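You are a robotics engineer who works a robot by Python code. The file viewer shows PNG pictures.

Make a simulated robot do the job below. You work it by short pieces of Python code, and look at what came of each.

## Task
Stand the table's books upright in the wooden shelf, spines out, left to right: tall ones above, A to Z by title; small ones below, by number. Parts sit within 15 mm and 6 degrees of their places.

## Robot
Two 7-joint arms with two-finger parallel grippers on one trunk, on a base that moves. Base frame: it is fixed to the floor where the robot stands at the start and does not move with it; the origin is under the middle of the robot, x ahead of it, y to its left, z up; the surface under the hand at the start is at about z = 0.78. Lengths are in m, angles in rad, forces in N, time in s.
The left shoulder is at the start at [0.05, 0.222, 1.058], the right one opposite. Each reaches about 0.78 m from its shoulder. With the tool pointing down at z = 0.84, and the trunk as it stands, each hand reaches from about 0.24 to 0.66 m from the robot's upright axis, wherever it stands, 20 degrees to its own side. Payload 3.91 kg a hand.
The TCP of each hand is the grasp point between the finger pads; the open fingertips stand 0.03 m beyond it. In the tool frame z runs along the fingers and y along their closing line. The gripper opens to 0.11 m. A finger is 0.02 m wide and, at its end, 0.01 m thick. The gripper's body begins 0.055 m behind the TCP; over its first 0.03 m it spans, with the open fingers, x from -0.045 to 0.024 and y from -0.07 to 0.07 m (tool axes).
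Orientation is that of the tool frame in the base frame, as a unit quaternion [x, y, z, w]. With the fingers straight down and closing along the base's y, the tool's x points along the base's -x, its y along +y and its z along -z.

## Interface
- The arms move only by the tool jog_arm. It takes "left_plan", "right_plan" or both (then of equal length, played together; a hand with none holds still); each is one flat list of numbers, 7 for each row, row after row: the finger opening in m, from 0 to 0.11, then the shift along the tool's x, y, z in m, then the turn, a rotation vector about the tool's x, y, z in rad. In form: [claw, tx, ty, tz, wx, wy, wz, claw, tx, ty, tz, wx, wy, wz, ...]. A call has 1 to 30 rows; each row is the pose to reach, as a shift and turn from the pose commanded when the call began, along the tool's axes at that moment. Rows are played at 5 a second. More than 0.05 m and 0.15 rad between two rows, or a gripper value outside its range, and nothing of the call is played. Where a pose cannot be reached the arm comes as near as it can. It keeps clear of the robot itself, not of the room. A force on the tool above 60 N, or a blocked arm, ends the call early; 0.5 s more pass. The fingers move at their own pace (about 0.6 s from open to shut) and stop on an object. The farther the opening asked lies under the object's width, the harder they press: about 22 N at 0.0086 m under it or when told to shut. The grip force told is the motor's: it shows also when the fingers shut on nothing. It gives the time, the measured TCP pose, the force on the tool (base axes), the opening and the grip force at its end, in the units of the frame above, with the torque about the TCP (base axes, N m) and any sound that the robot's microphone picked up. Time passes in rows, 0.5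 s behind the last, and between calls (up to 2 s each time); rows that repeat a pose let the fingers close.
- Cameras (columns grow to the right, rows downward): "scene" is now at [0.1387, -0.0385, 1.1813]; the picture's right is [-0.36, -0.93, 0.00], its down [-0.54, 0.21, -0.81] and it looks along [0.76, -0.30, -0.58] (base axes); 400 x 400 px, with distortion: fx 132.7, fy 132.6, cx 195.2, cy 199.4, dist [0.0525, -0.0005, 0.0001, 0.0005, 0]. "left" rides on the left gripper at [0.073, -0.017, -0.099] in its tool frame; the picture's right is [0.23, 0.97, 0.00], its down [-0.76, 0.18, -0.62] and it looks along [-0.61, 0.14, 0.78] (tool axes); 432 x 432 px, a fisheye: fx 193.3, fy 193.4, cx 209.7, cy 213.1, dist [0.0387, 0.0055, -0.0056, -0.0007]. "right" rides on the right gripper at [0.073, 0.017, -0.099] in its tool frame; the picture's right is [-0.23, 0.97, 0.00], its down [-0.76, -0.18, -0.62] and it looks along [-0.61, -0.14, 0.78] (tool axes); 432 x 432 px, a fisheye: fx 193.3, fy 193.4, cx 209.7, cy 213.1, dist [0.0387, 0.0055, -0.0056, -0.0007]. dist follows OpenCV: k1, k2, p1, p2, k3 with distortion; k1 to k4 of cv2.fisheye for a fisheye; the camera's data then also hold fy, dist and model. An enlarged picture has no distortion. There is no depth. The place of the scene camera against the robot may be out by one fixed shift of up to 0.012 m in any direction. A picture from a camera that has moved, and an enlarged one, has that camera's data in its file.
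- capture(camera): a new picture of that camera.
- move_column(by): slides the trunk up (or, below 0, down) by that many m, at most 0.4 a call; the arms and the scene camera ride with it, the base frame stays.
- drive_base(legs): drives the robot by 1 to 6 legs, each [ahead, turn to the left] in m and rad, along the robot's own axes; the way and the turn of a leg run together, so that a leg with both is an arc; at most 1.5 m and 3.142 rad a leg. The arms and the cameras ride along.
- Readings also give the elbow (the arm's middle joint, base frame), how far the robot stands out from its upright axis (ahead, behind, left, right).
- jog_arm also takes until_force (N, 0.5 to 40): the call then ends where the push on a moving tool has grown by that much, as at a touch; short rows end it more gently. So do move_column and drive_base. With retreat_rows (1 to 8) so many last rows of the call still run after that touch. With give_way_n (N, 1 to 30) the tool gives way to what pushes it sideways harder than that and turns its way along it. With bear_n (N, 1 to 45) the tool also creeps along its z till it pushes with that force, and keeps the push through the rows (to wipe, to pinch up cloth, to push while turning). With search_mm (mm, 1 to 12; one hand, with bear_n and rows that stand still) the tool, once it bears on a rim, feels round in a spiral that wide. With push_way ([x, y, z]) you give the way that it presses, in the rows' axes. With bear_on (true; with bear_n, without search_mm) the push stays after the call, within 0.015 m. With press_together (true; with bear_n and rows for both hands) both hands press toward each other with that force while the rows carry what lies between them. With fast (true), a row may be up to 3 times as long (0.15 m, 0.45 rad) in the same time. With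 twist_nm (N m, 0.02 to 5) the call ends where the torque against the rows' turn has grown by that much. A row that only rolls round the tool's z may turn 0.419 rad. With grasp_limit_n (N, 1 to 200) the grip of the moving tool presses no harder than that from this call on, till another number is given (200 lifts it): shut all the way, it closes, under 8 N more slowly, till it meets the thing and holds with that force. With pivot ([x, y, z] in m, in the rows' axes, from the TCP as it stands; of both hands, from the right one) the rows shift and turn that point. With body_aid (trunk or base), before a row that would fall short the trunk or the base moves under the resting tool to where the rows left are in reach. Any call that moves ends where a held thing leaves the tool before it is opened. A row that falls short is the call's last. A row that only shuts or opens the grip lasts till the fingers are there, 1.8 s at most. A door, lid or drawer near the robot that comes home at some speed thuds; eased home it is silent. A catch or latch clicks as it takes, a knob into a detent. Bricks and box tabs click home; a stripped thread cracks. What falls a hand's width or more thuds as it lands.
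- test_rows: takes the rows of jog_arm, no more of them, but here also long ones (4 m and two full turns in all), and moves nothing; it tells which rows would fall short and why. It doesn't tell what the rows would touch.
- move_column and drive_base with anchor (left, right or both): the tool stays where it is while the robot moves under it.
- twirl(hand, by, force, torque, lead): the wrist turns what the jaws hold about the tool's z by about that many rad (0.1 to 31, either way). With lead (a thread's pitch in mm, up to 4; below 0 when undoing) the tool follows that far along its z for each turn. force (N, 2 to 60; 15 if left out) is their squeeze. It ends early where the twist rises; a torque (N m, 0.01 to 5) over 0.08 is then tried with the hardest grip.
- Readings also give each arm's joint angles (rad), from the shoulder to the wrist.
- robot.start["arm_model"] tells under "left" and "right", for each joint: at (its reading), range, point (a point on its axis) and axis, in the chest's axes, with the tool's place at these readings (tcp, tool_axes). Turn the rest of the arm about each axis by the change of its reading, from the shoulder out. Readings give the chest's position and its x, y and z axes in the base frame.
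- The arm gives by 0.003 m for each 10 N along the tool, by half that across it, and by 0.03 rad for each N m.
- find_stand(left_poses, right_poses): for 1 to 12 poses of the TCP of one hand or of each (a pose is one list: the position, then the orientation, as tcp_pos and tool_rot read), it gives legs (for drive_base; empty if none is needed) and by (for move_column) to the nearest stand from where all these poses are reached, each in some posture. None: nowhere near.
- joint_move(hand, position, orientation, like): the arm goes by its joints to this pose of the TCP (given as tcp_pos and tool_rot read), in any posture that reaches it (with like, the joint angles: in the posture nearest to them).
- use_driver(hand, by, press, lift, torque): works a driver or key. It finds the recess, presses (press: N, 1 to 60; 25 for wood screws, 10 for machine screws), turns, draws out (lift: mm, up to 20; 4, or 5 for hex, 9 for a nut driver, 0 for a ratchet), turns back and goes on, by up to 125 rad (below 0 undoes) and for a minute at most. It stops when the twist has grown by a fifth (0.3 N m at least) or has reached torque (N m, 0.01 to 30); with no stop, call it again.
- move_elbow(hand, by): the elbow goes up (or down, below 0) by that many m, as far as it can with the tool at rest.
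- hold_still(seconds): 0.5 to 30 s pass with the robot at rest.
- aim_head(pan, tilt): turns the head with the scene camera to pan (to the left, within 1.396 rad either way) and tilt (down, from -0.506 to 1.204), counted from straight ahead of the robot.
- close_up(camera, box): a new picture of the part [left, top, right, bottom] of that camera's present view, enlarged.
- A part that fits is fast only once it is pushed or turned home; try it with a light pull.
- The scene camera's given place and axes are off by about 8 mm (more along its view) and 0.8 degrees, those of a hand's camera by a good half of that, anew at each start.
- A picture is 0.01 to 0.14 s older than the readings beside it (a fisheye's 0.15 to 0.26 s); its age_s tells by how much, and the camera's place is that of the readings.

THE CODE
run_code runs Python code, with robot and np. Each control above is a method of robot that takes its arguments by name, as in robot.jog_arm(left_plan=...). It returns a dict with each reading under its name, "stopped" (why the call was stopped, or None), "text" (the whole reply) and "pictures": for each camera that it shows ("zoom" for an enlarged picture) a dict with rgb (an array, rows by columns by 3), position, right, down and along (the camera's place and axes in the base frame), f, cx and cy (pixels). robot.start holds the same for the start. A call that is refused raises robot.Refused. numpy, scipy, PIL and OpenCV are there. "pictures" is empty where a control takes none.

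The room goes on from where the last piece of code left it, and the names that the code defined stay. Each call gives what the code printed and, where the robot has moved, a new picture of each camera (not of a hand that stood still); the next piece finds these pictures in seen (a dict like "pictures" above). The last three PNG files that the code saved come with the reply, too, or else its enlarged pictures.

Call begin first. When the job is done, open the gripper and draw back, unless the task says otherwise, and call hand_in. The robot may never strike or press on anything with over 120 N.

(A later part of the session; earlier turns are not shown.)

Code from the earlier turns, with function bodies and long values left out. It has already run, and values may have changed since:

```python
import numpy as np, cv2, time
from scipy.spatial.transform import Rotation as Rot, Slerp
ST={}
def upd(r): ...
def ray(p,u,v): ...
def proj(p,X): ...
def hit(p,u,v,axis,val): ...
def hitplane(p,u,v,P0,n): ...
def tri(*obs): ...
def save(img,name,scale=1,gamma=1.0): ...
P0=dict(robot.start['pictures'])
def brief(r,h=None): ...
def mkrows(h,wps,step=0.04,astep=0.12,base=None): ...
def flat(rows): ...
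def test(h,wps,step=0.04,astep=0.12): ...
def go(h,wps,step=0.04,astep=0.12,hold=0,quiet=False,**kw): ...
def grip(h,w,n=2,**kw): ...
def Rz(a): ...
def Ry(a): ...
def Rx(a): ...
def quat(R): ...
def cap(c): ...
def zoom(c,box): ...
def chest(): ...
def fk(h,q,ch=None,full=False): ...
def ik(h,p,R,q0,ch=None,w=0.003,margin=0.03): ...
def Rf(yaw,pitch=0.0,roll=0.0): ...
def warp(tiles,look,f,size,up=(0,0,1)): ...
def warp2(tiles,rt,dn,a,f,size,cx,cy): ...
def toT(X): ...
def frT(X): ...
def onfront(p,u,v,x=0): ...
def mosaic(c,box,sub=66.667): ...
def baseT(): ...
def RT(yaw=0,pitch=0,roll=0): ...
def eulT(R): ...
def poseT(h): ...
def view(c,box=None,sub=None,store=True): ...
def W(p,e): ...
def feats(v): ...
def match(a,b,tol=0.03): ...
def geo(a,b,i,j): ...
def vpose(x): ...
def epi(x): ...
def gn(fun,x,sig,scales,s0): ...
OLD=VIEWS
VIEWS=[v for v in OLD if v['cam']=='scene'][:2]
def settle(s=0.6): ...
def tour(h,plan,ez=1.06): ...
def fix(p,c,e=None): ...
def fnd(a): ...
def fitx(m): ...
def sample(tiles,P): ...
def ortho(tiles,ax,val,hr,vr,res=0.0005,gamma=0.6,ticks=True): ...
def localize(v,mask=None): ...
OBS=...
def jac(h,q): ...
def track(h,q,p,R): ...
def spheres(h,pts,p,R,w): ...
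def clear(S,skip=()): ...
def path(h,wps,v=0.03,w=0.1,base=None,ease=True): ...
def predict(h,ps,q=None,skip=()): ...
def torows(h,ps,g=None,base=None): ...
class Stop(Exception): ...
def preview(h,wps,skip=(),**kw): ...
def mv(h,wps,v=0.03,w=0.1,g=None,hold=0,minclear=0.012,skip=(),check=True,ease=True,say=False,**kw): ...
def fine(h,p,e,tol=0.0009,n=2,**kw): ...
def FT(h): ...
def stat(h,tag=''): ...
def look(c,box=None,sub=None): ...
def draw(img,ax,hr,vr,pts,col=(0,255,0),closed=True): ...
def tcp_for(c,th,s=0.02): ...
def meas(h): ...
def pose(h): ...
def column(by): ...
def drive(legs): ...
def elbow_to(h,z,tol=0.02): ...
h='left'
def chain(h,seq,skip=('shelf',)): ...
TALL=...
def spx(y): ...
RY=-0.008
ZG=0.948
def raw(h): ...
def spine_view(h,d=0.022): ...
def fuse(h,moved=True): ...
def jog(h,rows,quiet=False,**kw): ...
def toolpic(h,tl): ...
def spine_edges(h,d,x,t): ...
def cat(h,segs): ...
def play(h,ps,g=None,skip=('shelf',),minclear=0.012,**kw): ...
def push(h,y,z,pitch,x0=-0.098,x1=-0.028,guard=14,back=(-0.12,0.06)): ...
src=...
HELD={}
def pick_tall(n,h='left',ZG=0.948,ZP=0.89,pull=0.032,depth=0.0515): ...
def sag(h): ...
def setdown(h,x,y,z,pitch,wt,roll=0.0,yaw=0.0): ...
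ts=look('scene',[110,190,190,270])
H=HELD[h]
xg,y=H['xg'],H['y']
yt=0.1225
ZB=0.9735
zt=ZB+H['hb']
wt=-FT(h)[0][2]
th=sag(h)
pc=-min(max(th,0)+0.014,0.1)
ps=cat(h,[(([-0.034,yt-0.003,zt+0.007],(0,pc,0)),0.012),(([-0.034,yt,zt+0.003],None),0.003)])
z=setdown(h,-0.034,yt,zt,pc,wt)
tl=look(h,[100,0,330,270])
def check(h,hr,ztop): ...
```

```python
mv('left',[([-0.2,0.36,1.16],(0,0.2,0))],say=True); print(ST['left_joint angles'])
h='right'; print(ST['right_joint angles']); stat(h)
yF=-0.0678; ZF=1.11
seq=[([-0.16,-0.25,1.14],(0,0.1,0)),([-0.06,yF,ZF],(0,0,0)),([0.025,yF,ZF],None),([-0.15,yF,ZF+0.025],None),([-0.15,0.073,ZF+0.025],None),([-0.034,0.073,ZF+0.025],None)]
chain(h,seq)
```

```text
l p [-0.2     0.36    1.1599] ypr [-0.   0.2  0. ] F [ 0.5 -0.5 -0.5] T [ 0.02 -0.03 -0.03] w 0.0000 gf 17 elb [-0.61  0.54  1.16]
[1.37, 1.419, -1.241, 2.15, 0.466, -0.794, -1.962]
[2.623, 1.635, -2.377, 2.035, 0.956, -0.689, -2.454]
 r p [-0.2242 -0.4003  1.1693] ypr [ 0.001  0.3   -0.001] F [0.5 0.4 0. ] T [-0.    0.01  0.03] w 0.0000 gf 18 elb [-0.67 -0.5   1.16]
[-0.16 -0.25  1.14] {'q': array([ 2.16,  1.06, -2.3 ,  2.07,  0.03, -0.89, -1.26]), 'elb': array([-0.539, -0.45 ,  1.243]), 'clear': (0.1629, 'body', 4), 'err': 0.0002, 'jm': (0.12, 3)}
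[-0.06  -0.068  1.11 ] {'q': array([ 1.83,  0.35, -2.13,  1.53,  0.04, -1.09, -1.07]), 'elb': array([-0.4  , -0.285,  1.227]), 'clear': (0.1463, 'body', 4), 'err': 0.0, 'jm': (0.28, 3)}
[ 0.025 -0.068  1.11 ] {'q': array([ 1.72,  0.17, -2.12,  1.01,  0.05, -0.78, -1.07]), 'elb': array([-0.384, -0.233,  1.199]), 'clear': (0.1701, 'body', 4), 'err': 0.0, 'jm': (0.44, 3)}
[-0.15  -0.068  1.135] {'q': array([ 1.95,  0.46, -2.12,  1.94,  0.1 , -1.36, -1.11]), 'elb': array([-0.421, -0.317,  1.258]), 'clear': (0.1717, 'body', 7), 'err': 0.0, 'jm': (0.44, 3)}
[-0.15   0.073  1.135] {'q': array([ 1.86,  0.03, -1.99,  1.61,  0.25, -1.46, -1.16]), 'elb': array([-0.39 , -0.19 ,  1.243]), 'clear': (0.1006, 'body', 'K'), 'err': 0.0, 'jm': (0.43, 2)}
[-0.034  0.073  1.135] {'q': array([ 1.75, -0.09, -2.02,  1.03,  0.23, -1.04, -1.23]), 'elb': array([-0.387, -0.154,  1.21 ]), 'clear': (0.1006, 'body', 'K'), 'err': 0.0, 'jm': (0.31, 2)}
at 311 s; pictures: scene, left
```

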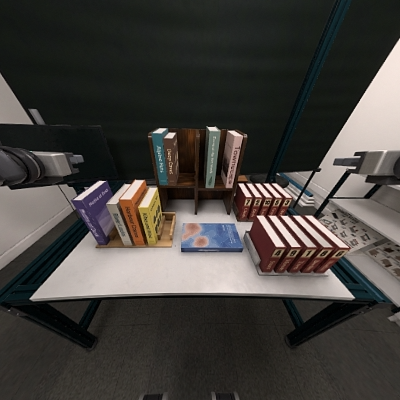

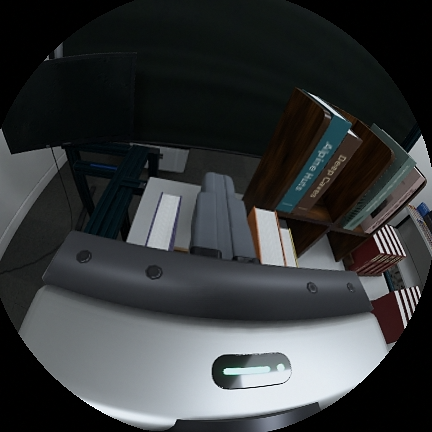

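```python
mv(h,seq[:1],g=0.06); elbow_to(h,1.10); print(ST['right_joint angles'])
mv(h,[([-0.05,yF,ZF],(0,0,0))],hold=1,skip=('shelf',)); mv(h,[([-0.045,yF,ZF],(0,0,0))],check=False,hold=1); fine(h,[-0.045,yF,ZF],(0,0,0)); stat(h); raw(h)
r=mv(h,[([0.025,yF,ZF],(0,0,0))],v=0.005,until_force=3,skip=('shelf',)); stat(h)
if r['stopped']: raise Stop('touch')
grip(h,0.0,n=3,quiet=True); stat(h,'closed'); settle(0.5)
e0=spine_edges(h,0.022,0.075,0.0435); print(e0,e0[1]-e0[0])
HELD[h]=dict(n='F',t=0.0435,w0=e0[1]-e0[0],xr=0.075,d=0.022,hb=ZF-0.9585)
mv(h,[([0.025,yF,ZF+0.012],(0,0,0))],v=0.006,skip=('shelf',),hold=3); stat(h,'lifted'); print('sag',sag(h))
save(spine_view(h),'a1.png')
```

```text
[1.669, 1.159, -1.665, 2.073, 0.147, -0.915, -1.62]
 r p [-0.0449 -0.0675  1.1098] ypr [-0.001 -0.001  0.   ] F [ 0.2  0.  -1. ] T [-0.    0.01 -0.03] w 0.0598 gf 0 elb [-0.4  -0.3   1.14]
   raw [-0.0447 -0.0664  1.1089] [-0.004 -0.005  0.002] chest [0.0541, -0.1954, 1.1531]
 r p [ 0.0247 -0.0676  1.1098] ypr [-0.    -0.001  0.   ] F [ 0.   0.  -0.9] T [ 0.   -0.01  0.02] w 0.0598 gf 0 elb [-0.38 -0.25  1.13]
closed r p [ 0.0247 -0.0676  1.1098] ypr [-0.    -0.001  0.   ] F [ 1.2 -0.4  0.6] T [-0.01 -0.   -0.01] w 0.0439 gf 22 elb [-0.38 -0.25  1.14]
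[-0.0205  0.0227] 0.04320015429558982
lifted r p [ 0.0248 -0.0677  1.122 ] ypr [0. 0. 0.] F [-0.5  0.4 -2.1] T [-0.01  0.09  0.03] w 0.0439 gf 22 elb [-0.38 -0.25  1.14]
sag 0.008805136449519652
at 324 s; pictures: scene, right, a1.png
```

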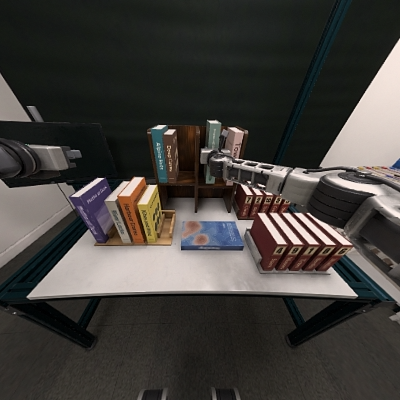

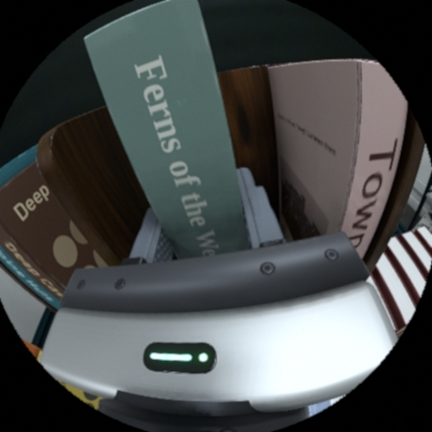

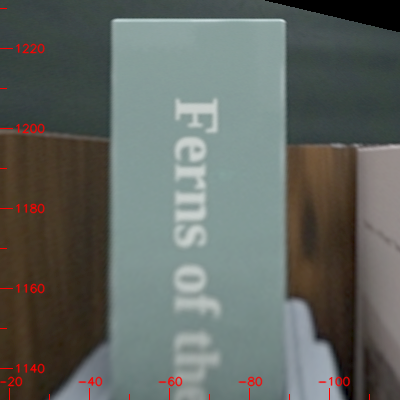

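```python
yt=0.0800; zt=0.9735+HELD[h]['hb']
ps=cat(h,[(([0.02,yF,zt+0.012],(0,0,0)),0.01),(([-0.152,yF,zt+0.012],None),0.03),(([-0.152,yt-0.007,zt+0.012],None),0.03)])
play(h,ps+[ps[-1]]); stat(h); raw(h)
ps=cat(h,[(([-0.034,yt-0.007,zt+0.012],(0,-0.01,0)),0.02)]); play(h,ps); stat(h); raw(h)
ps=cat(h,[(([-0.034,yt-0.003,zt+0.006],(0,-0.01,0)),0.006),(([-0.034,yt,zt+0.003],None),0.003)])
play(h,ps); z=setdown(h,-0.034,yt,zt,-0.01,2.2)
grip(h,0.0438+0.02,n=2,quiet=True)
mv(h,[([-0.11,yt,z+0.002],(0,0,0))],v=0.02,skip=('shelf',),hold=2); settle(0.5)
tl=look(h,[100,0,330,270]); save(ortho(tl,'x',-0.056,(0.15,0.0),(1.25,1.0),0.0004),'a1.png')
```

```text
r p [-0.152   0.0728  1.1371] ypr [0. 0. 0.] F [ 0.2  0.4 -2.4] T [-0.    0.14 -0.01] w 0.0439 gf 22 elb [-0.38 -0.21  1.15]
   raw [-0.1517  0.0717  1.1376] [0.002 0.    0.001] chest [0.0544, -0.1955, 1.1531]
 r p [-0.0339  0.0729  1.137 ] ypr [ 0.    -0.009  0.   ] F [-0.5  1.  -1.8] T [-0.01  0.09 -0.02] w 0.0439 gf 22 elb [-0.38 -0.17  1.15]
   raw [-0.0335  0.0723  1.1367] [ 0.002 -0.004  0.002] chest [0.0541, -0.1953, 1.1546]
down 0.0000 r p [-0.0339  0.08    1.125 ] ypr [-0.001 -0.01  -0.   ] F [ 1.  -1.2 -2.2] T [-0.06  0.11 -0.08] w 0.0439 gf 22 elb [-0.38 -0.16  1.15]
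down -0.0015 r p [-0.0339  0.08    1.1235] ypr [-0.   -0.01 -0.  ] F [-0.5 -1.  -1.3] T [ 0.    0.13 -0.09] w 0.0439 gf 22 elb [-0.38 -0.16  1.14]
down -0.0030 r p [-0.034   0.08    1.1222] ypr [-0.001 -0.01  -0.   ] F [-1.5 -1.5  2.3] T [-0.03  0.09 -0.04] w 0.0439 gf 22 elb [-0.38 -0.16  1.14]
at 339 s; pictures: scene, right, a1.png
```

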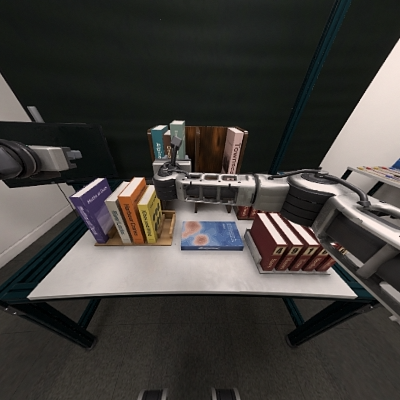

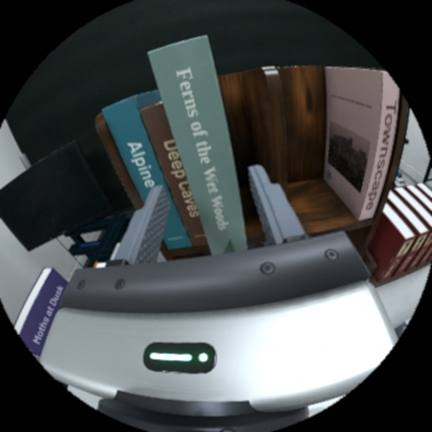

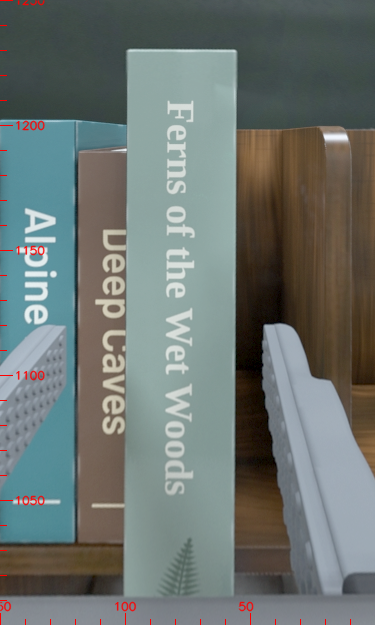

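```python
push(h,0.0785,1.025,0.35,x0=-0.10,x1=-0.0285)
mv(h,[([-0.12,0.048,1.10],(0,0.15,0))],hold=2,skip=('shelf',)); settle(0.5)
tl=look(h,[100,0,330,270])
a=ortho(tl,'x',0.003,(0.15,-0.03),(1.25,0.95),0.0004); b=ortho(tl,'x',0.15,(0.15,-0.03),(1.25,0.95),0.0004)
save(np.hstack([a,b]),'a1.png')
```

```text
mid r p [-0.0524  0.0785  1.0251] ypr [0.001 0.349 0.   ] F [-0.6 -0.6  1.1] T [ 0.   -0.02 -0.04] w 0.0003 gf 17 elb [-0.39 -0.17  1.11]
t=345.4 stopped=stopped in row 6 (right hand): the force on the tool changed by as much as was asked; the commanded pose now lies on the row's line, as far along as the tool got
  right p=[0.742, -0.2887, 1.0251] q=[0.814, -0.085, 0.572, 0.059] F=[0.1, 0.5, -0.1] T=[-0.01, -0.02, 0.0] w=0.0003 gf=17.3
  >> right joints allow a turn about the tool's z of: [3.84, -1.745] | stopped in row 6 (right hand): the force on the tool changed by as much as was asked; the commanded pose now lies on the row's line, as far along as the tool got
end r p [-0.035   0.0781  1.0251] ypr [0.006 0.346 0.001] F [-0.   0.5 -0.1] T [-0.01 -0.02  0.  ] w 0.0003 gf 17 elb [-0.39 -0.15  1.12]
at 349 s; pictures: scene, right, a1.png
```

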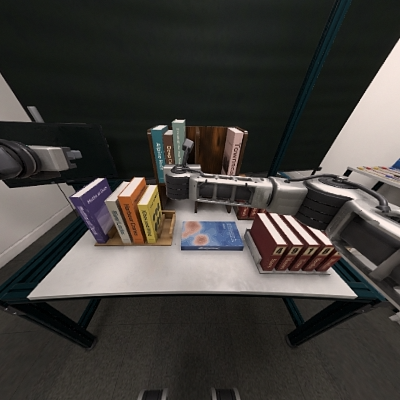

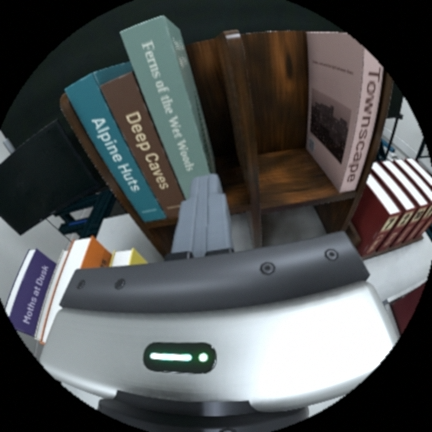

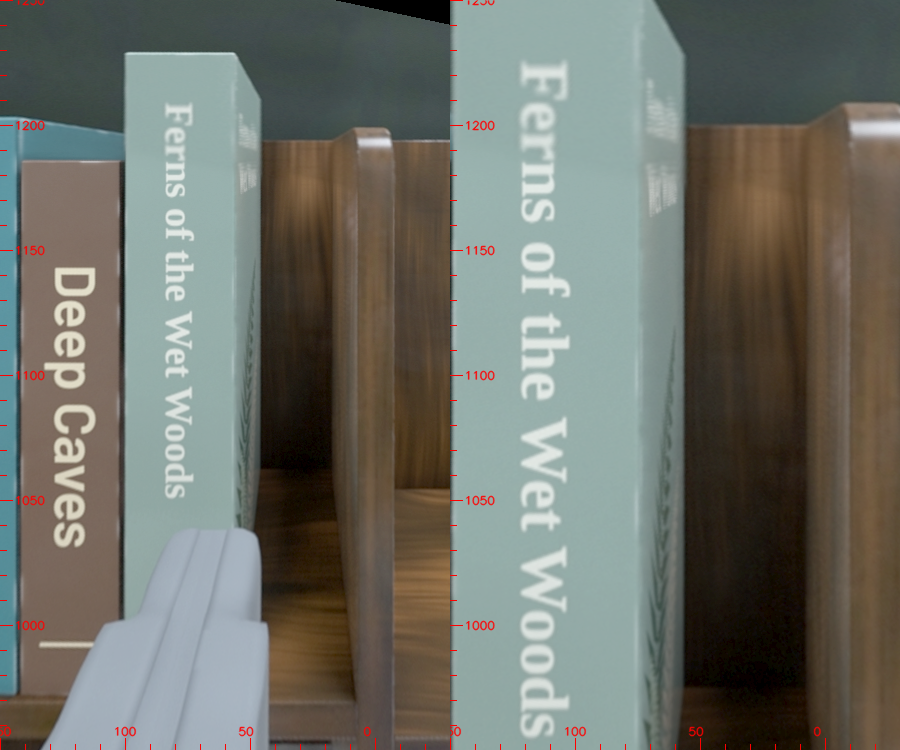

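```python
mv(h,[([-0.17,-0.33,1.15],(0,0.2,0))],hold=1,say=True); settle(0.5)
v=view('scene',box=[70,110,345,290],store=False)
print('shelf',localize(v,lambda P:(abs(P[:,1])<0.21)&(P[:,0]>0.02)|((abs(P[:,1])<0.21)&(abs(P[:,0])<0.005)&(P[:,2]<0.96))))
print('rackB',localize(v,lambda P:(P[:,1]<-0.22)))
ts=[fix(t,'scene') for t in v['tiles']]
a=ortho(ts,'z',0.9735,(0.21,-0.02),(0.04,-0.04),0.00025); b=ortho(ts,'z',0.9585,(0.02,-0.21),(0.04,-0.04),0.00025)
save(np.vstack([a,b]),'a1.png')
```

```text
r p [-0.1703 -0.3296  1.1502] ypr [-0.001  0.2    0.001] F [-0.1  0.2 -0.3] T [-0.    0.06 -0.04] w 0.0003 gf 17 elb [-0.6  -0.48  1.16]
shelf (array([ 0.8995, -0.3085, -0.4408,  1.4208]), 0, 421)
rackB (array([-0.0025,  0.0015,  0.0015,  0.0013]), 19, 80)
at 353 s; pictures: scene, right, a1.png
```

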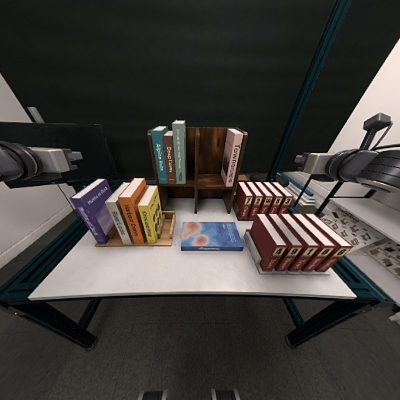

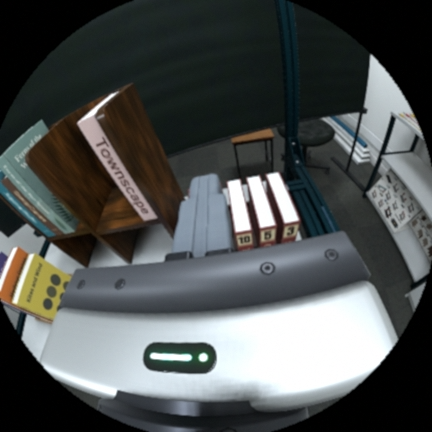

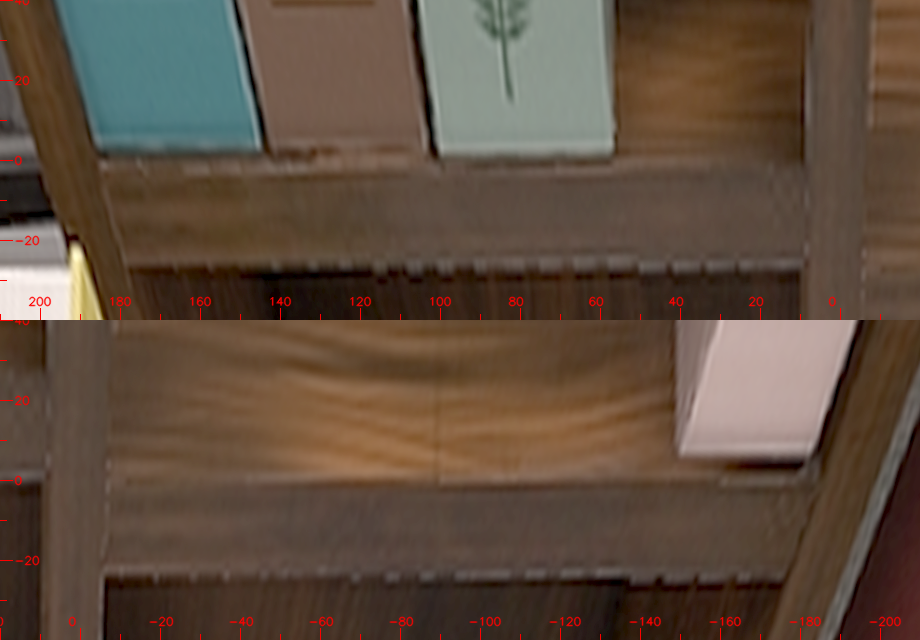

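```python
h='left'
pick_tall('H',depth=0.054)
H=HELD[h]; xg,y=H['xg'],H['y']; yt=0.0322; zt=0.9735+H['hb']
ps=cat(h,[(([xg,y,ZG+0.01],(RY,0,0)),0.01),(([xg,y,1.195],None),0.04),(([-0.17,0.08,1.19],(0,-0.02,0)),0.04),(([-0.145,yt,zt+0.025],(0,-0.05,0)),0.025)])
print(len(ps)); play(h,ps+[ps[-1]]); stat(h); raw(h); wt=-FT(h)[0][2]; OBS.pop('H')
th=sag(h); print('sag',th)
ts=look('scene',[150,90,230,230])
save(np.hstack([ortho(ts,'x',-0.015,(0.10,-0.03),(1.27,1.15),0.00025),ortho(ts,'x',-0.169,(0.10,-0.03),(1.27,1.15),0.00025)]),'a1.png')
```

```text
pre l p [-0.2484  0.2484  0.8902] ypr [-0.008  0.     0.   ] F [ 0.3 -0.6 -0.2] T [0.01 0.03 0.03] w 0.0457 gf 0 elb [-0.54  0.48  1.03]
t=358.7 stopped=stopped in row 4 (left hand): the force on the tool changed by as much as was asked; the commanded pose now lies on the row's line, as far along as the tool got
  left p=[0.5755, -0.0773, 0.8887] q=[0.703, -0.08, 0.703, 0.077] F=[-0.6, -0.1, 0.7] T=[0.04, 0.03, -0.02] w=0.0457 gf=0.1
  >> left joints allow a turn about the tool's z of: [2.269, -6.283] | stopped in row 4 (left hand): the force on the tool changed by as much as was asked; the commanded pose now lies on the row's line, as far along as the tool got
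 l p [-0.2424  0.2496  0.8887] ypr [-0.009  0.     0.004] F [-0.6 -0.2  0.7] T [ 0.03  0.04 -0.02] w 0.0457 gf 0 elb [-0.54  0.48  1.03]
Traceback (most recent call last):
  File "code56", line 3, in <module>
    pick_tall('H',depth=0.054)
    ~~~~~~~~~^^^^^^^^^^^^^^^^^
Stop: touch on the way in
at 359 s; pictures: scene, left
```

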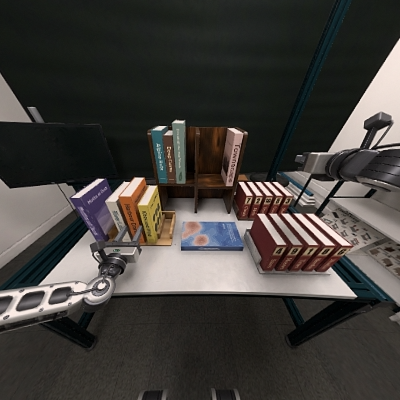

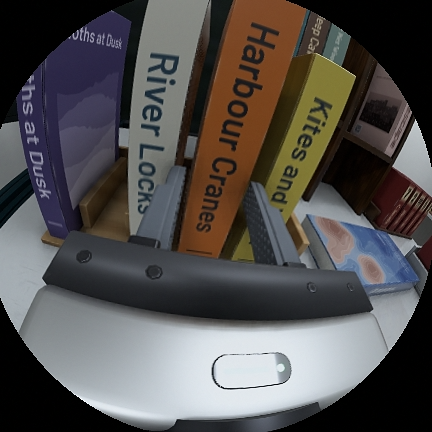

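```python
y,t,top=TALL['H']; settle(0.5)
def fingercheck(h,xs,y,z):
    tl=look(h,[130,110,290,270],sub=110); p,R=meas(h); p=toT(p)
    a=ortho(tl,'x',xs,(y+0.05,y-0.05),(z+0.05,z-0.03),0.0002); b=ortho(tl,'z',p[2]+0.01,(y+0.05,y-0.05),(p[0]+0.05,p[0]-0.03),0.0002)
    save(np.hstack([a,b]),'a1.png')
fingercheck(h,spx(y),y,0.89); raw(h)
```

```text
raw [-0.2425  0.2494  0.8887] [-0.011  0.     0.003] chest [0.054, -0.1957, 1.1555]
at 359 s; pictures: scene, left, a1.png
```

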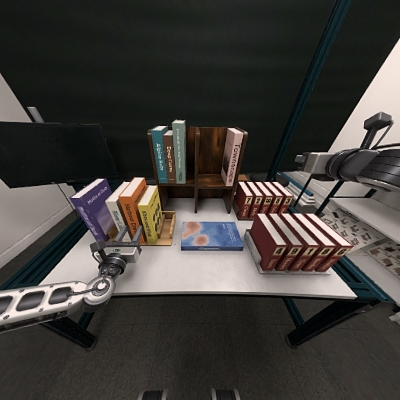

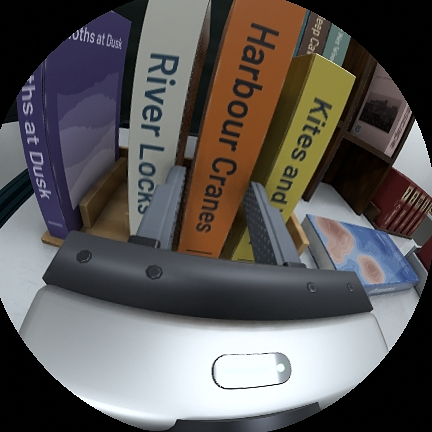

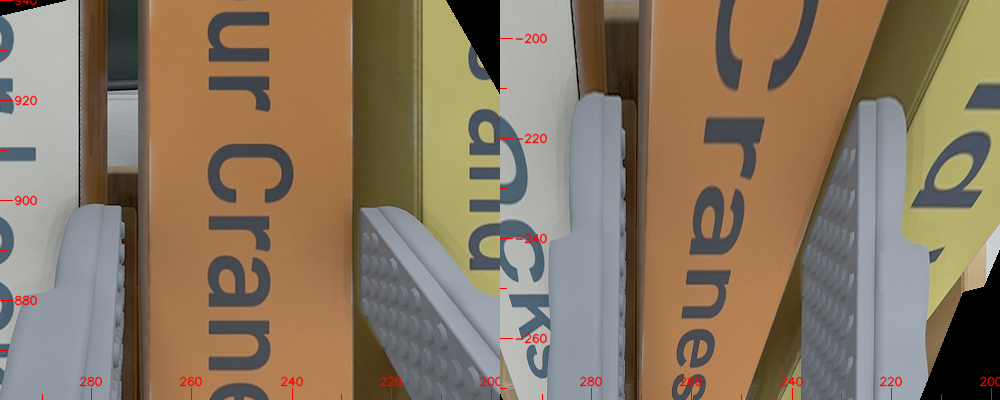

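```python
src=r'''
FB={'left':-0.0009,'right':0.0008}
def align(h,dist,t,x=0.03,E=None):
    """sideways offset (table y) of a spine that lies dist ahead of the TCP"""
    settle(0.5); e=spine_edges(h,-dist,x,t); off=-(e.mean()-FB[h]); print('   align edges',e,'w %.4f off %.4f'%(e[1]-e[0],off))
    return off if abs(e[1]-e[0]-t)<0.002 else 0.0
def pick_tall(n,h='left',ZG=0.948,ZP=0.89,pull=0.032,depth=0.0515,approach=True):
    y,t,top=TALL[n]; x0=spx(y); E=(RY,0,0)
    p,_=poseT(h)
    if approach: mv(h,[([-0.265,y,max(1.09,min(p[2],1.14))],(RY,0.1,0)),([-0.268,y,ZP],E)],g=t+0.003,v=0.035,hold=1)
    mv(h,[([x0-0.04,y,ZP],E)],v=0.01,hold=1); mv(h,[([x0-0.036,y,ZP],E)],check=False,hold=1); fine(h,[x0-0.036,y,ZP],E); stat(h,'pre')
    y=poseT(h)[0][1]+align(h,0.036,t)
    mv(h,[([x0-0.036,y,ZP],E)],check=False,hold=1); y+=0.6*align(h,0.036,t)
    r=mv(h,[([x0-0.034,y,ZP],E),([x0-0.004,y,ZP],E)],v=0.005,until_force=3,skip=(n,))
    if r['stopped']: stat(h); raise Stop('touch on the way in')
    grip(h,0.0,n=3,quiet=True); stat(h,'tip')
    if abs(ST[h+'_gripper_width']-t)>0.003: raise Stop('width')
    mv(h,[([x0-0.004-pull,y,ZP+0.001],E)],v=0.008,hold=1); stat(h,'pulled')
    grip(h,t+0.004,n=3,quiet=True)
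    mv(h,[([x0-0.004-pull,y,ZG],E)],v=0.02,hold=1)
    xg=x0-pull+depth-0.03
    r=mv(h,[([xg,y,ZG],E)],v=0.005,until_force=3)
    if r['stopped']: stat(h); raise Stop('touch on regrip')
    grip(h,0.0,n=3,quiet=True); stat(h,'deep'); settle(0.5)
    xr=min(0.075,top-ZG-0.010); e0=spine_edges(h,depth-0.03,xr,t); print(e0,e0[1]-e0[0])
    HELD[h]=dict(n=n,t=t,w0=e0[1]-e0[0],xr=xr,d=depth-0.03,hb=ZG-0.788+0.0005,xg=xg,y=y)
'''
open('/workdir/lib9.py','w').write(src); exec(src)
mv(h,[([spx(y)-0.045,y,0.89],(RY,0,0))],v=0.01,check=False)
grip(h,t+0.003,n=4,quiet=True)
pick_tall('H',depth=0.054,approach=False)
```

```text
pre l p [-0.2484  0.2484  0.8903] ypr [-0.009  0.     0.001] F [-0.3  0.4 -0.2] T [ 0.03  0.01 -0.01] w 0.0457 gf 0 elb [-0.54  0.48  1.03]
   align edges [-0.0221  0.0197] w 0.0418 off 0.0003
   align edges [-0.0214  0.0209] w 0.0423 off -0.0006
t=365.4 stopped=stopped in row 5 (left hand): the force on the tool changed by as much as was asked; the commanded pose now lies on the row's line, as far along as the tool got
  left p=[0.5777, -0.0802, 0.8919] q=[0.703, -0.078, 0.703, 0.075] F=[-0.6, -0.1, 0.0] T=[-0.01, 0.01, 0.03] w=0.0457 gf=0.1
  >> left joints allow a turn about the tool's z of: [2.269, -6.283] | stopped in row 5 (left hand): the force on the tool changed by as much as was asked; the commanded pose now lies on the row's line, as far along as the tool got
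 l p [-0.2397  0.2472  0.8919] ypr [-0.004  0.     0.004] F [-0.6 -0.2  0. ] T [-0.01  0.01  0.03] w 0.0457 gf 0 elb [-0.54  0.48  1.03]
Traceback (most recent call last):
  File "code58", line 32, in <module>
    pick_tall('H',depth=0.054,approach=False)
    ~~~~~~~~~^^^^^^^^^^^^^^^^^^^^^^^^^^^^^^^^
Stop: touch on the way in
at 365 s; pictures: scene, left, 902_zoom.png, 905_zoom.png
```

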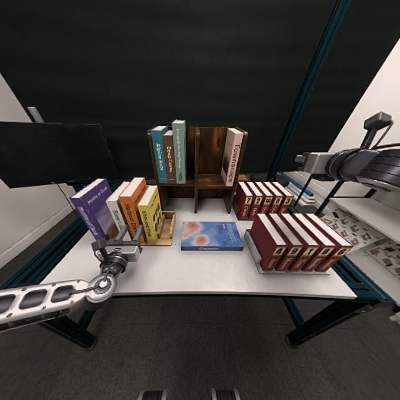

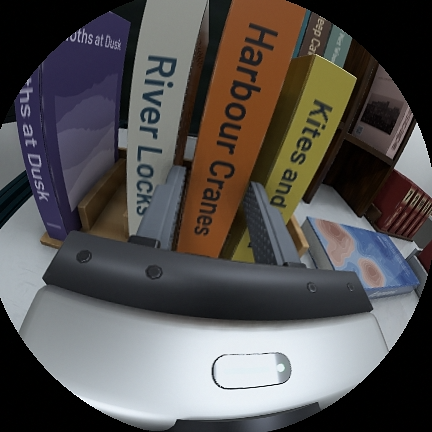

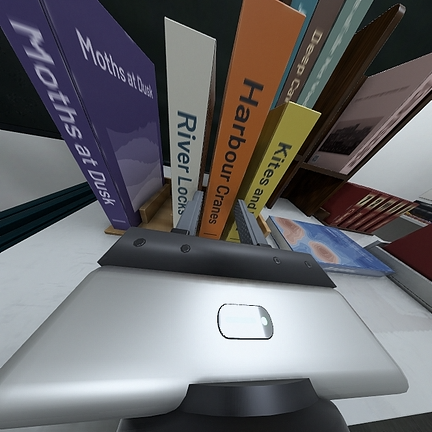

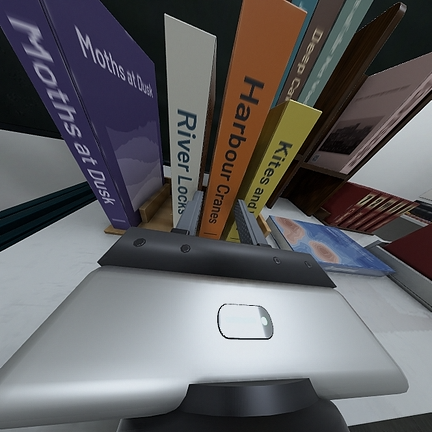

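```python
settle(0.5); raw(h)
tl=[fix(zoom(h,[140,150,212,222]),h),fix(zoom(h,[220,160,292,232]),h)]
p=toT(meas(h)[0])
a=ortho(tl,'x',spx(y),(y+0.045,y-0.045),(0.925,0.875),0.0001)
b=ortho(tl,'z',p[2]+0.01,(y+0.045,y-0.045),(p[0]+0.04,p[0]),0.0001)
save(np.vstack([a,b]),'a1.png')
```

```text
raw [-0.2398  0.2473  0.8919] [-0.001  0.002  0.004] chest [0.054, -0.1957, 1.1555]
at 366 s; pictures: scene, a1.png
```

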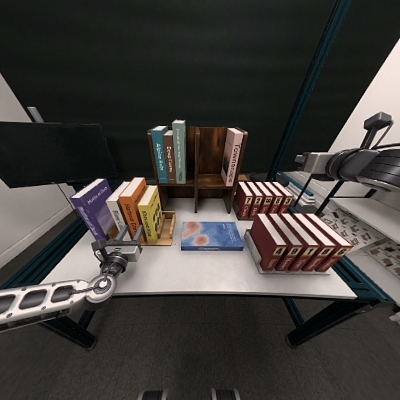

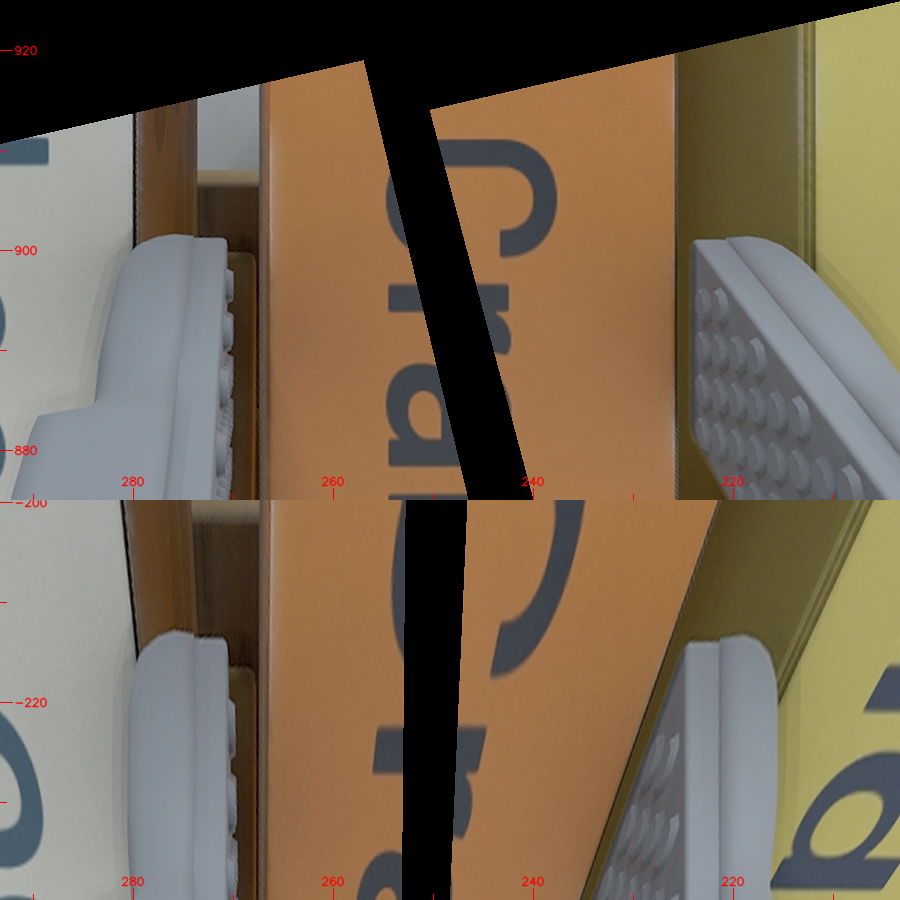

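```python
CT={}
for c in ('left','right'):
    Ps=[];Qs=[]
    for v in VIEWS+OLD:
        if v['cam']!=c: continue
        p=np.array(v['st'][c+'_tcp_pos']); R=Rot.from_quat(v['st'][c+'_tool_rot']).as_matrix()
        Ps.append(R.T@(v['raw']['position']-p)); Qs.append(R.T@v['C'])
    Ps=np.array(Ps); Q=Rot.from_matrix(np.array(Qs)); Cm=Q.mean().as_matrix()
    print(c,Ps.mean(0),Ps.std(0),(Q.mean().inv()*Q).as_rotvec().std(0))
    CT[c]=dict(position=Ps.mean(0),right=Cm[:,0],down=Cm[:,1],along=Cm[:,2])
src=r'''
def intool(h,t):
    q=dict(t); q.update(CT[h]); return fix(q,h)
RAWT={c:intool(c,P0[c]) for c in ('left','right')}
def toolzoom(h,pts,minbox=72,pad=8):
    uv=proj(RAWT[h],np.array(pts)); c=(uv.min(0)+uv.max(0))/2; s=max(minbox,(uv.max(0)-uv.min(0)).max()+2*pad)
    l,t=np.clip(c-s/2,0,431-s); return intool(h,zoom(h,[l,t,l+s,t+s]))
def spine_edges(h,d,x,t):
    tl=[toolzoom(h,[[x+a,b*(t/2+0.006),-d] for a in (-0.005,0.005) for b in (-1,1)])]
    ys=np.arange(-t/2-0.008,t/2+0.008,0.0001); xs=np.arange(x-0.004,x+0.004,0.0004)
    Y,X=np.meshgrid(ys,xs); im=sample(tl,np.stack([X,Y,np.full_like(X,-d)],-1)).astype(float).mean(0)
    g=np.linalg.norm(cv2.GaussianBlur(np.gradient(im,axis=0),(1,9),2),axis=1)
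    out=[]
    for c in (-t/2,t/2):
        m=np.where(abs(ys-c)<0.004)[0]; k=m[g[m].argmax()]; w=g[k-4:k+5]**2; out.append((ys[k-4:k+5]*w).sum()/w.sum())
    return np.array(out)
def toolortho(h,z,yr=(-0.045,0.045),xr=(0.04,-0.005),res=0.00015):
    tl=[toolzoom(h,[[a,b,z] for a in xr for b in yy]) for yy in ((yr[0],0.003),(-0.003,yr[1]))]
    ys=np.arange(yr[0],yr[1],res); xs=np.arange(xr[0],xr[1],-res); Y,X=np.meshgrid(ys,xs)
    img=sample(tl,np.stack([X,Y,np.full_like(X,z)],-1)); img=(255*(img/255.)**0.6).astype(np.uint8)
    for k in range(-60,61,5):
        u=int(round((k*0.001-yr[0])/res))
        if 0<=u<len(ys):
            cv2.line(img,(u,0),(u,10),(255,0,0),1)
            if k%10==0: cv2.putText(img,str(k),(u-10,22),0,0.38,(255,0,0),1,cv2.LINE_AA)
    return img
def setgrip(h,w):
    grip(h,w+0.005,n=2,quiet=True); grip(h,w,n=2,quiet=True)
'''
open('/workdir/lib10.py','w').write(src); exec(src)
save(toolortho(h,0.0295),'a1.png'); print(spine_edges(h,-0.0275,0.025,t))
```

```text
left [ 0.0732 -0.0177 -0.0981] [0.0007 0.0009 0.0008] [0.001  0.0012 0.0014]
right [ 0.0733  0.0176 -0.0986] [0.0009 0.001  0.0009] [0.0018 0.0012 0.0018]
[-0.0211  0.0204]
at 366 s; pictures: a1.png
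```

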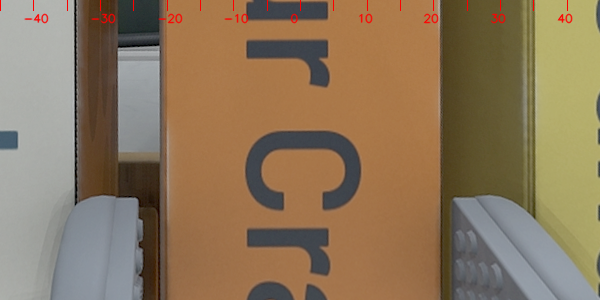

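```python
FB['left']=-0.0006
src=r'''
def lineup(h,x,y,z,E,dist,t,bias=0.0,xr=0.025,tol=0.00045):
    for i in range(4):
        settle(0.5); e=spine_edges(h,-dist,xr,t); off=-(e.mean()-FB[h])+bias
        print('   edges',e,'w %.4f off %.4f'%(e[1]-e[0],off))
        if abs(e[1]-e[0]-t)>0.002: raise Stop('edges not found')
        if abs(off)<tol: break
        y+=off*0.9; mv(h,[([x,y,z],E)],check=False,hold=1)
    return y
def pick_tall(n,h='left',ZG=0.948,ZP=0.89,pull=0.032,depth=0.0515,approach=True,bias=0.0,extra=0.0025):
    y,t,top=TALL[n]; x0=spx(y); E=(RY,0,0)
    p,_=poseT(h)
    if approach: mv(h,[([-0.265,y,max(1.09,min(p[2],1.14))],(RY,0.1,0)),([-0.268,y,ZP],E)],g=t+0.01,v=0.035,hold=1)
    mv(h,[([x0-0.04,y,ZP],E)],v=0.01,hold=1,g=t+0.01); mv(h,[([x0-0.034,y,ZP],E)],check=False,hold=1,g=t+extra); stat(h,'pre')
    y=lineup(h,x0-0.034,y,ZP,E,0.034,t,bias)
    r=mv(h,[([x0-0.004,y,ZP],E)],v=0.004,until_force=4,skip=(n,))
    if r['stopped']: stat(h); save(toolortho(h,0.0295),'a1.png'); raise Stop('touch on the way in')
    grip(h,0.0,n=3,quiet=True); stat(h,'tip')
    if abs(ST[h+'_gripper_width']-t)>0.003: raise Stop('width')
    mv(h,[([x0-0.004-pull,y,ZP+0.001],E)],v=0.008,hold=1); stat(h,'pulled')
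    grip(h,t+0.003,n=3,quiet=True)
    mv(h,[([x0-0.004-pull,y,ZG],E)],v=0.02,hold=1)
    xg=x0-pull+depth-0.03
    r=mv(h,[([xg,y,ZG],E)],v=0.004,until_force=4)
    if r['stopped']: stat(h); save(toolortho(h,0.0295),'a1.png'); raise Stop('touch on regrip')
    grip(h,0.0,n=3,quiet=True); stat(h,'deep'); settle(0.5)
    xr=min(0.075,top-ZG-0.010); e0=spine_edges(h,depth-0.03,xr,t); print(e0,e0[1]-e0[0])
    HELD[h]=dict(n=n,t=t,w0=e0[1]-e0[0],xr=xr,d=depth-0.03,hb=ZG-0.788+0.0005,xg=xg,y=y)
    save(spine_view(h),'a1.png')
'''
open('/workdir/lib11.py','w').write(src); exec(src)
mv(h,[([spx(y)-0.045,y,0.89],(RY,0,0))],v=0.01,check=False)
pick_tall('H',depth=0.054,approach=False,bias=-0.0004,pull=0.04)
```

```text
pre l p [-0.2462  0.2483  0.8896] ypr [-0.008 -0.001 -0.   ] F [ 0.2  0.4 -0.1] T [0.03 0.03 0.03] w 0.0445 gf 0 elb [-0.54  0.48  1.03]
   edges [-0.0211  0.0213] w 0.0424 off -0.0011
   edges [-0.0216  0.0204] w 0.0421 off -0.0004
tip l p [-0.2164  0.2473  0.8901] ypr [-0.008  0.001 -0.   ] F [-0.5 -0.4 -0.1] T [0.01 0.02 0.  ] w 0.0418 gf 22 elb [-0.53  0.47  1.03]
pulled l p [-0.2561  0.2475  0.8909] ypr [-0.008  0.001 -0.   ] F [ 1.   1.1 -0.3] T [ 0.04  0.07 -0.03] w 0.0418 gf 22 elb [-0.55  0.48  1.03]
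deep l p [-0.2281  0.2472  0.9481] ypr [-0.008 -0.001 -0.   ] F [-0.2 -0.1  0.4] T [0.   0.   0.03] w 0.0420 gf 22 elb [-0.54  0.49  1.05]
[-0.0217  0.0235] 0.045176125538237466
at 382 s; pictures: scene, left, a1.png
```

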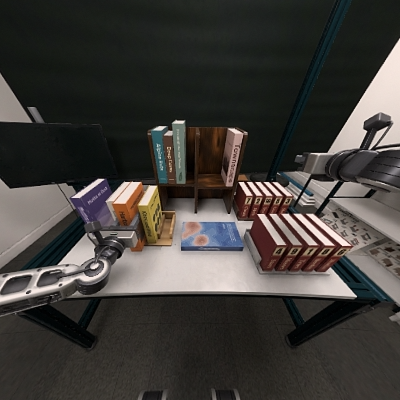

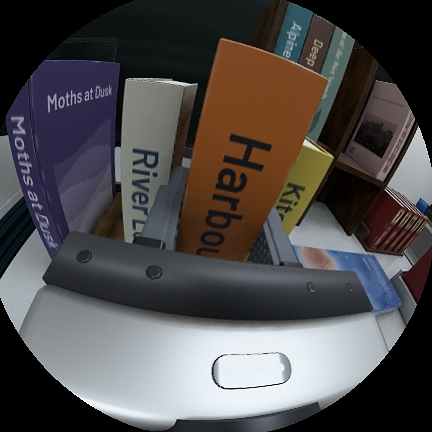

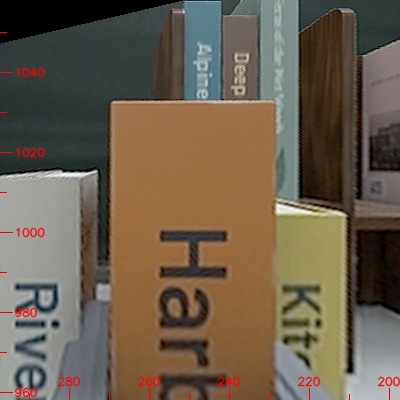

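```python
for xr in (0.03,0.045,0.06,0.07): e=spine_edges(h,0.024,xr,t); print(xr,e,e[1]-e[0])
H=HELD[h]; H['xr']=0.06; e=spine_edges(h,0.024,0.06,t); H['w0']=e[1]-e[0]
xg,y=H['xg'],H['y']; yt=0.0322; zt=0.9735+H['hb']
ps=cat(h,[(([xg,y,ZG+0.01],(RY,0,0)),0.01),(([xg,y,1.195],None),0.04),(([-0.17,0.08,1.19],(0,-0.02,0)),0.04),(([-0.145,yt,zt+0.025],(0,-0.05,0)),0.025)])
print(len(ps)); play(h,ps+[ps[-1]]*2); stat(h); raw(h); wt=-FT(h)[0][2]; OBS.pop('H')
th=sag(h); print('sag',th)
ts=look('scene',[150,90,230,230])
save(np.hstack([ortho(ts,'x',-0.015,(0.10,-0.03),(1.27,1.15),0.00025),ortho(ts,'x',-0.169,(0.10,-0.03),(1.27,1.15),0.00025)]),'a1.png')
```

```text
0.03 [-0.0216  0.0198] 0.04146533532024393
0.045 [-0.0248  0.0181] 0.042917620307636156
0.06 [-0.0248  0.0183] 0.04311340923340119
0.07 [-0.0217  0.0235] 0.04517996106255706
18
 l p [-0.1449  0.0323  1.1591] ypr [ 0.    -0.049 -0.   ] F [ 0.4  0.1 -9.8] T [ 0.03  0.51 -0.02] w 0.0418 gf 22 elb [-0.39  0.32  1.13]
   raw [-0.1444  0.0331  1.1597] [ 0.003 -0.046 -0.001] chest [0.0556, -0.196, 1.1548]
sag 0.10937743053988594
at 387 s; pictures: scene, left, a1.png
```

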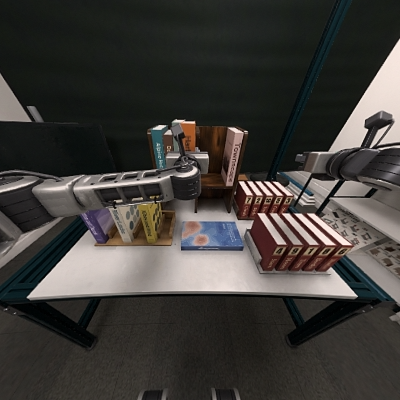

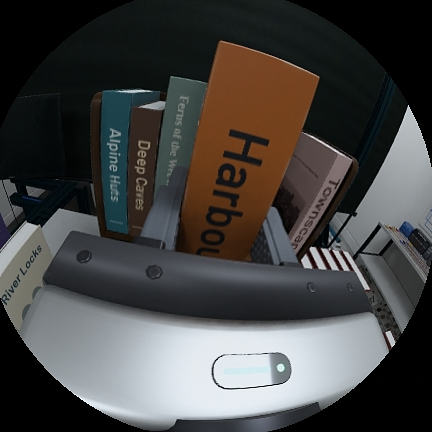

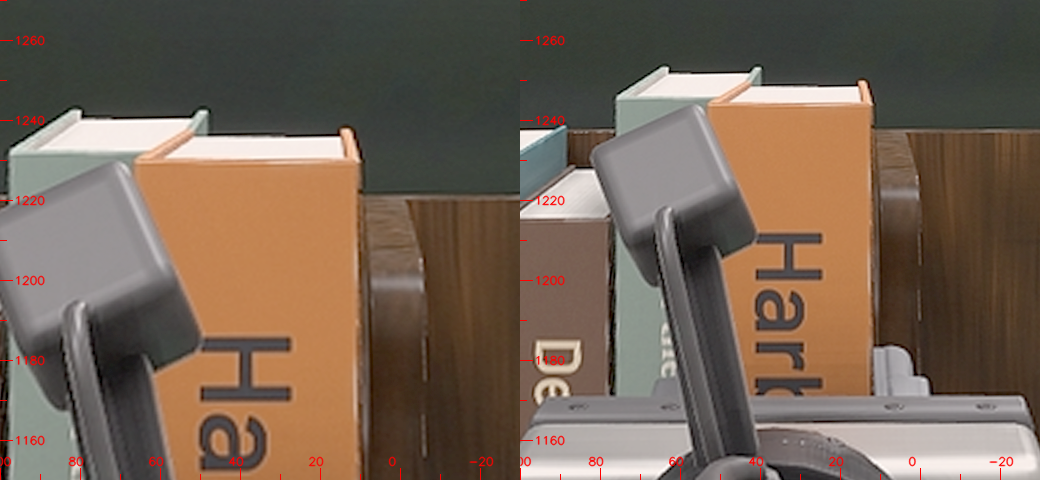

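```python
r=mv(h,[([-0.115,yt,zt+0.02],(0,-0.09,0))],v=0.005,until_force=5,check=False); stat(h,'entry')
if r['stopped']: raise Stop('touch at entry')
ps=cat(h,[(([-0.0345,yt,zt+0.012],(0,-0.115,0)),0.02),(([-0.0345,yt,zt+0.001],(0,-0.125,0)),0.005)])
play(h,ps); stat(h,'in'); z=setdown(h,-0.0345,yt,zt-0.001,-0.125,wt)
grip(h,H['t']+0.02,n=2,quiet=True)
mv(h,[([-0.11,yt,z+0.002],(0,0,0))],v=0.02,skip=('shelf',),hold=2); settle(0.5)
ts=look('scene',[150,150,230,230])
save(ortho(ts,'z',0.9735,(0.10,-0.04),(0.02,-0.08),0.0003),'a1.png')
```

```text
entry l p [-0.1149  0.0323  1.1539] ypr [ 0.   -0.09 -0.  ] F [-0.2  0.1 -9.6] T [0.   0.56 0.  ] w 0.0418 gf 22 elb [-0.39  0.31  1.12]
in l p [-0.0345  0.0324  1.1351] ypr [-0.001 -0.126 -0.   ] F [-1.6 -0.2 -7.2] T [-0.04  0.29 -0.08] w 0.0418 gf 22 elb [-0.38  0.28  1.12]
down 0.0000 l p [-0.0345  0.0323  1.1334] ypr [-0.    -0.126 -0.   ] F [-1.7  0.2 -5.1] T [0.03 0.17 0.  ] w 0.0418 gf 22 elb [-0.38  0.27  1.12]
at 396 s; pictures: scene, left, a1.png
```

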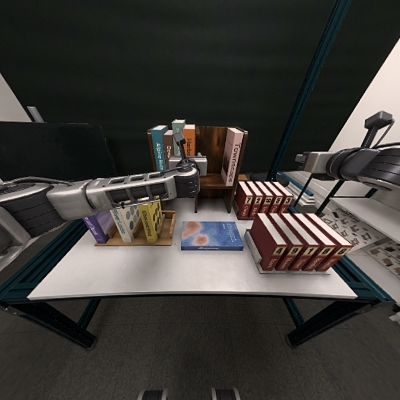

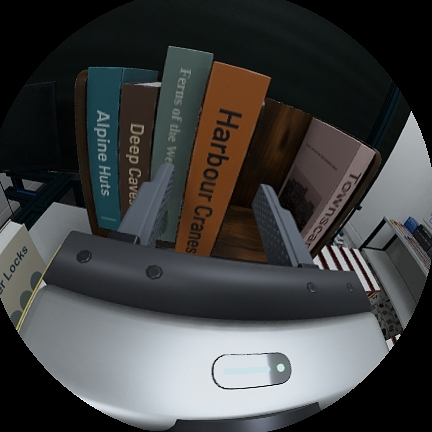

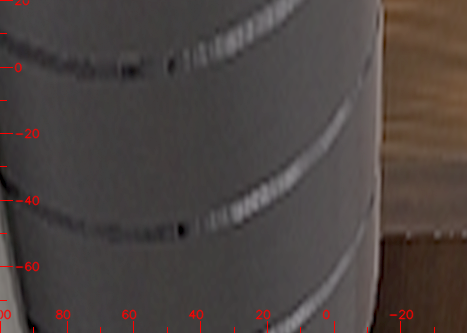

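```python
push(h,0.0323,1.025,0.35,x0=-0.108,x1=-0.030,guard=12)
mv(h,[([-0.14,0.10,1.10],(0,0.15,0))],hold=2,skip=('shelf',)); settle(0.5)
tl=look(h,[100,0,360,270])
save(ortho(tl,'x',0.003,(0.22,-0.03),(1.25,0.95),0.0004),'a1.png')
```

```text
mid l p [-0.0573  0.0324  1.0252] ypr [-0.    0.35  0.  ] F [-2.   0.9  0.2] T [-0.03 -0.01 -0.03] w 0.0000 gf 18 elb [-0.39  0.28  1.09]
end l p [-0.0303  0.0323  1.0251] ypr [-0.    0.35  0.  ] F [-3.9  1.4  1. ] T [ 0.02 -0.1   0.01] w 0.0000 gf 17 elb [-0.39  0.26  1.1 ]
at 407 s; pictures: scene, left, a1.png
```

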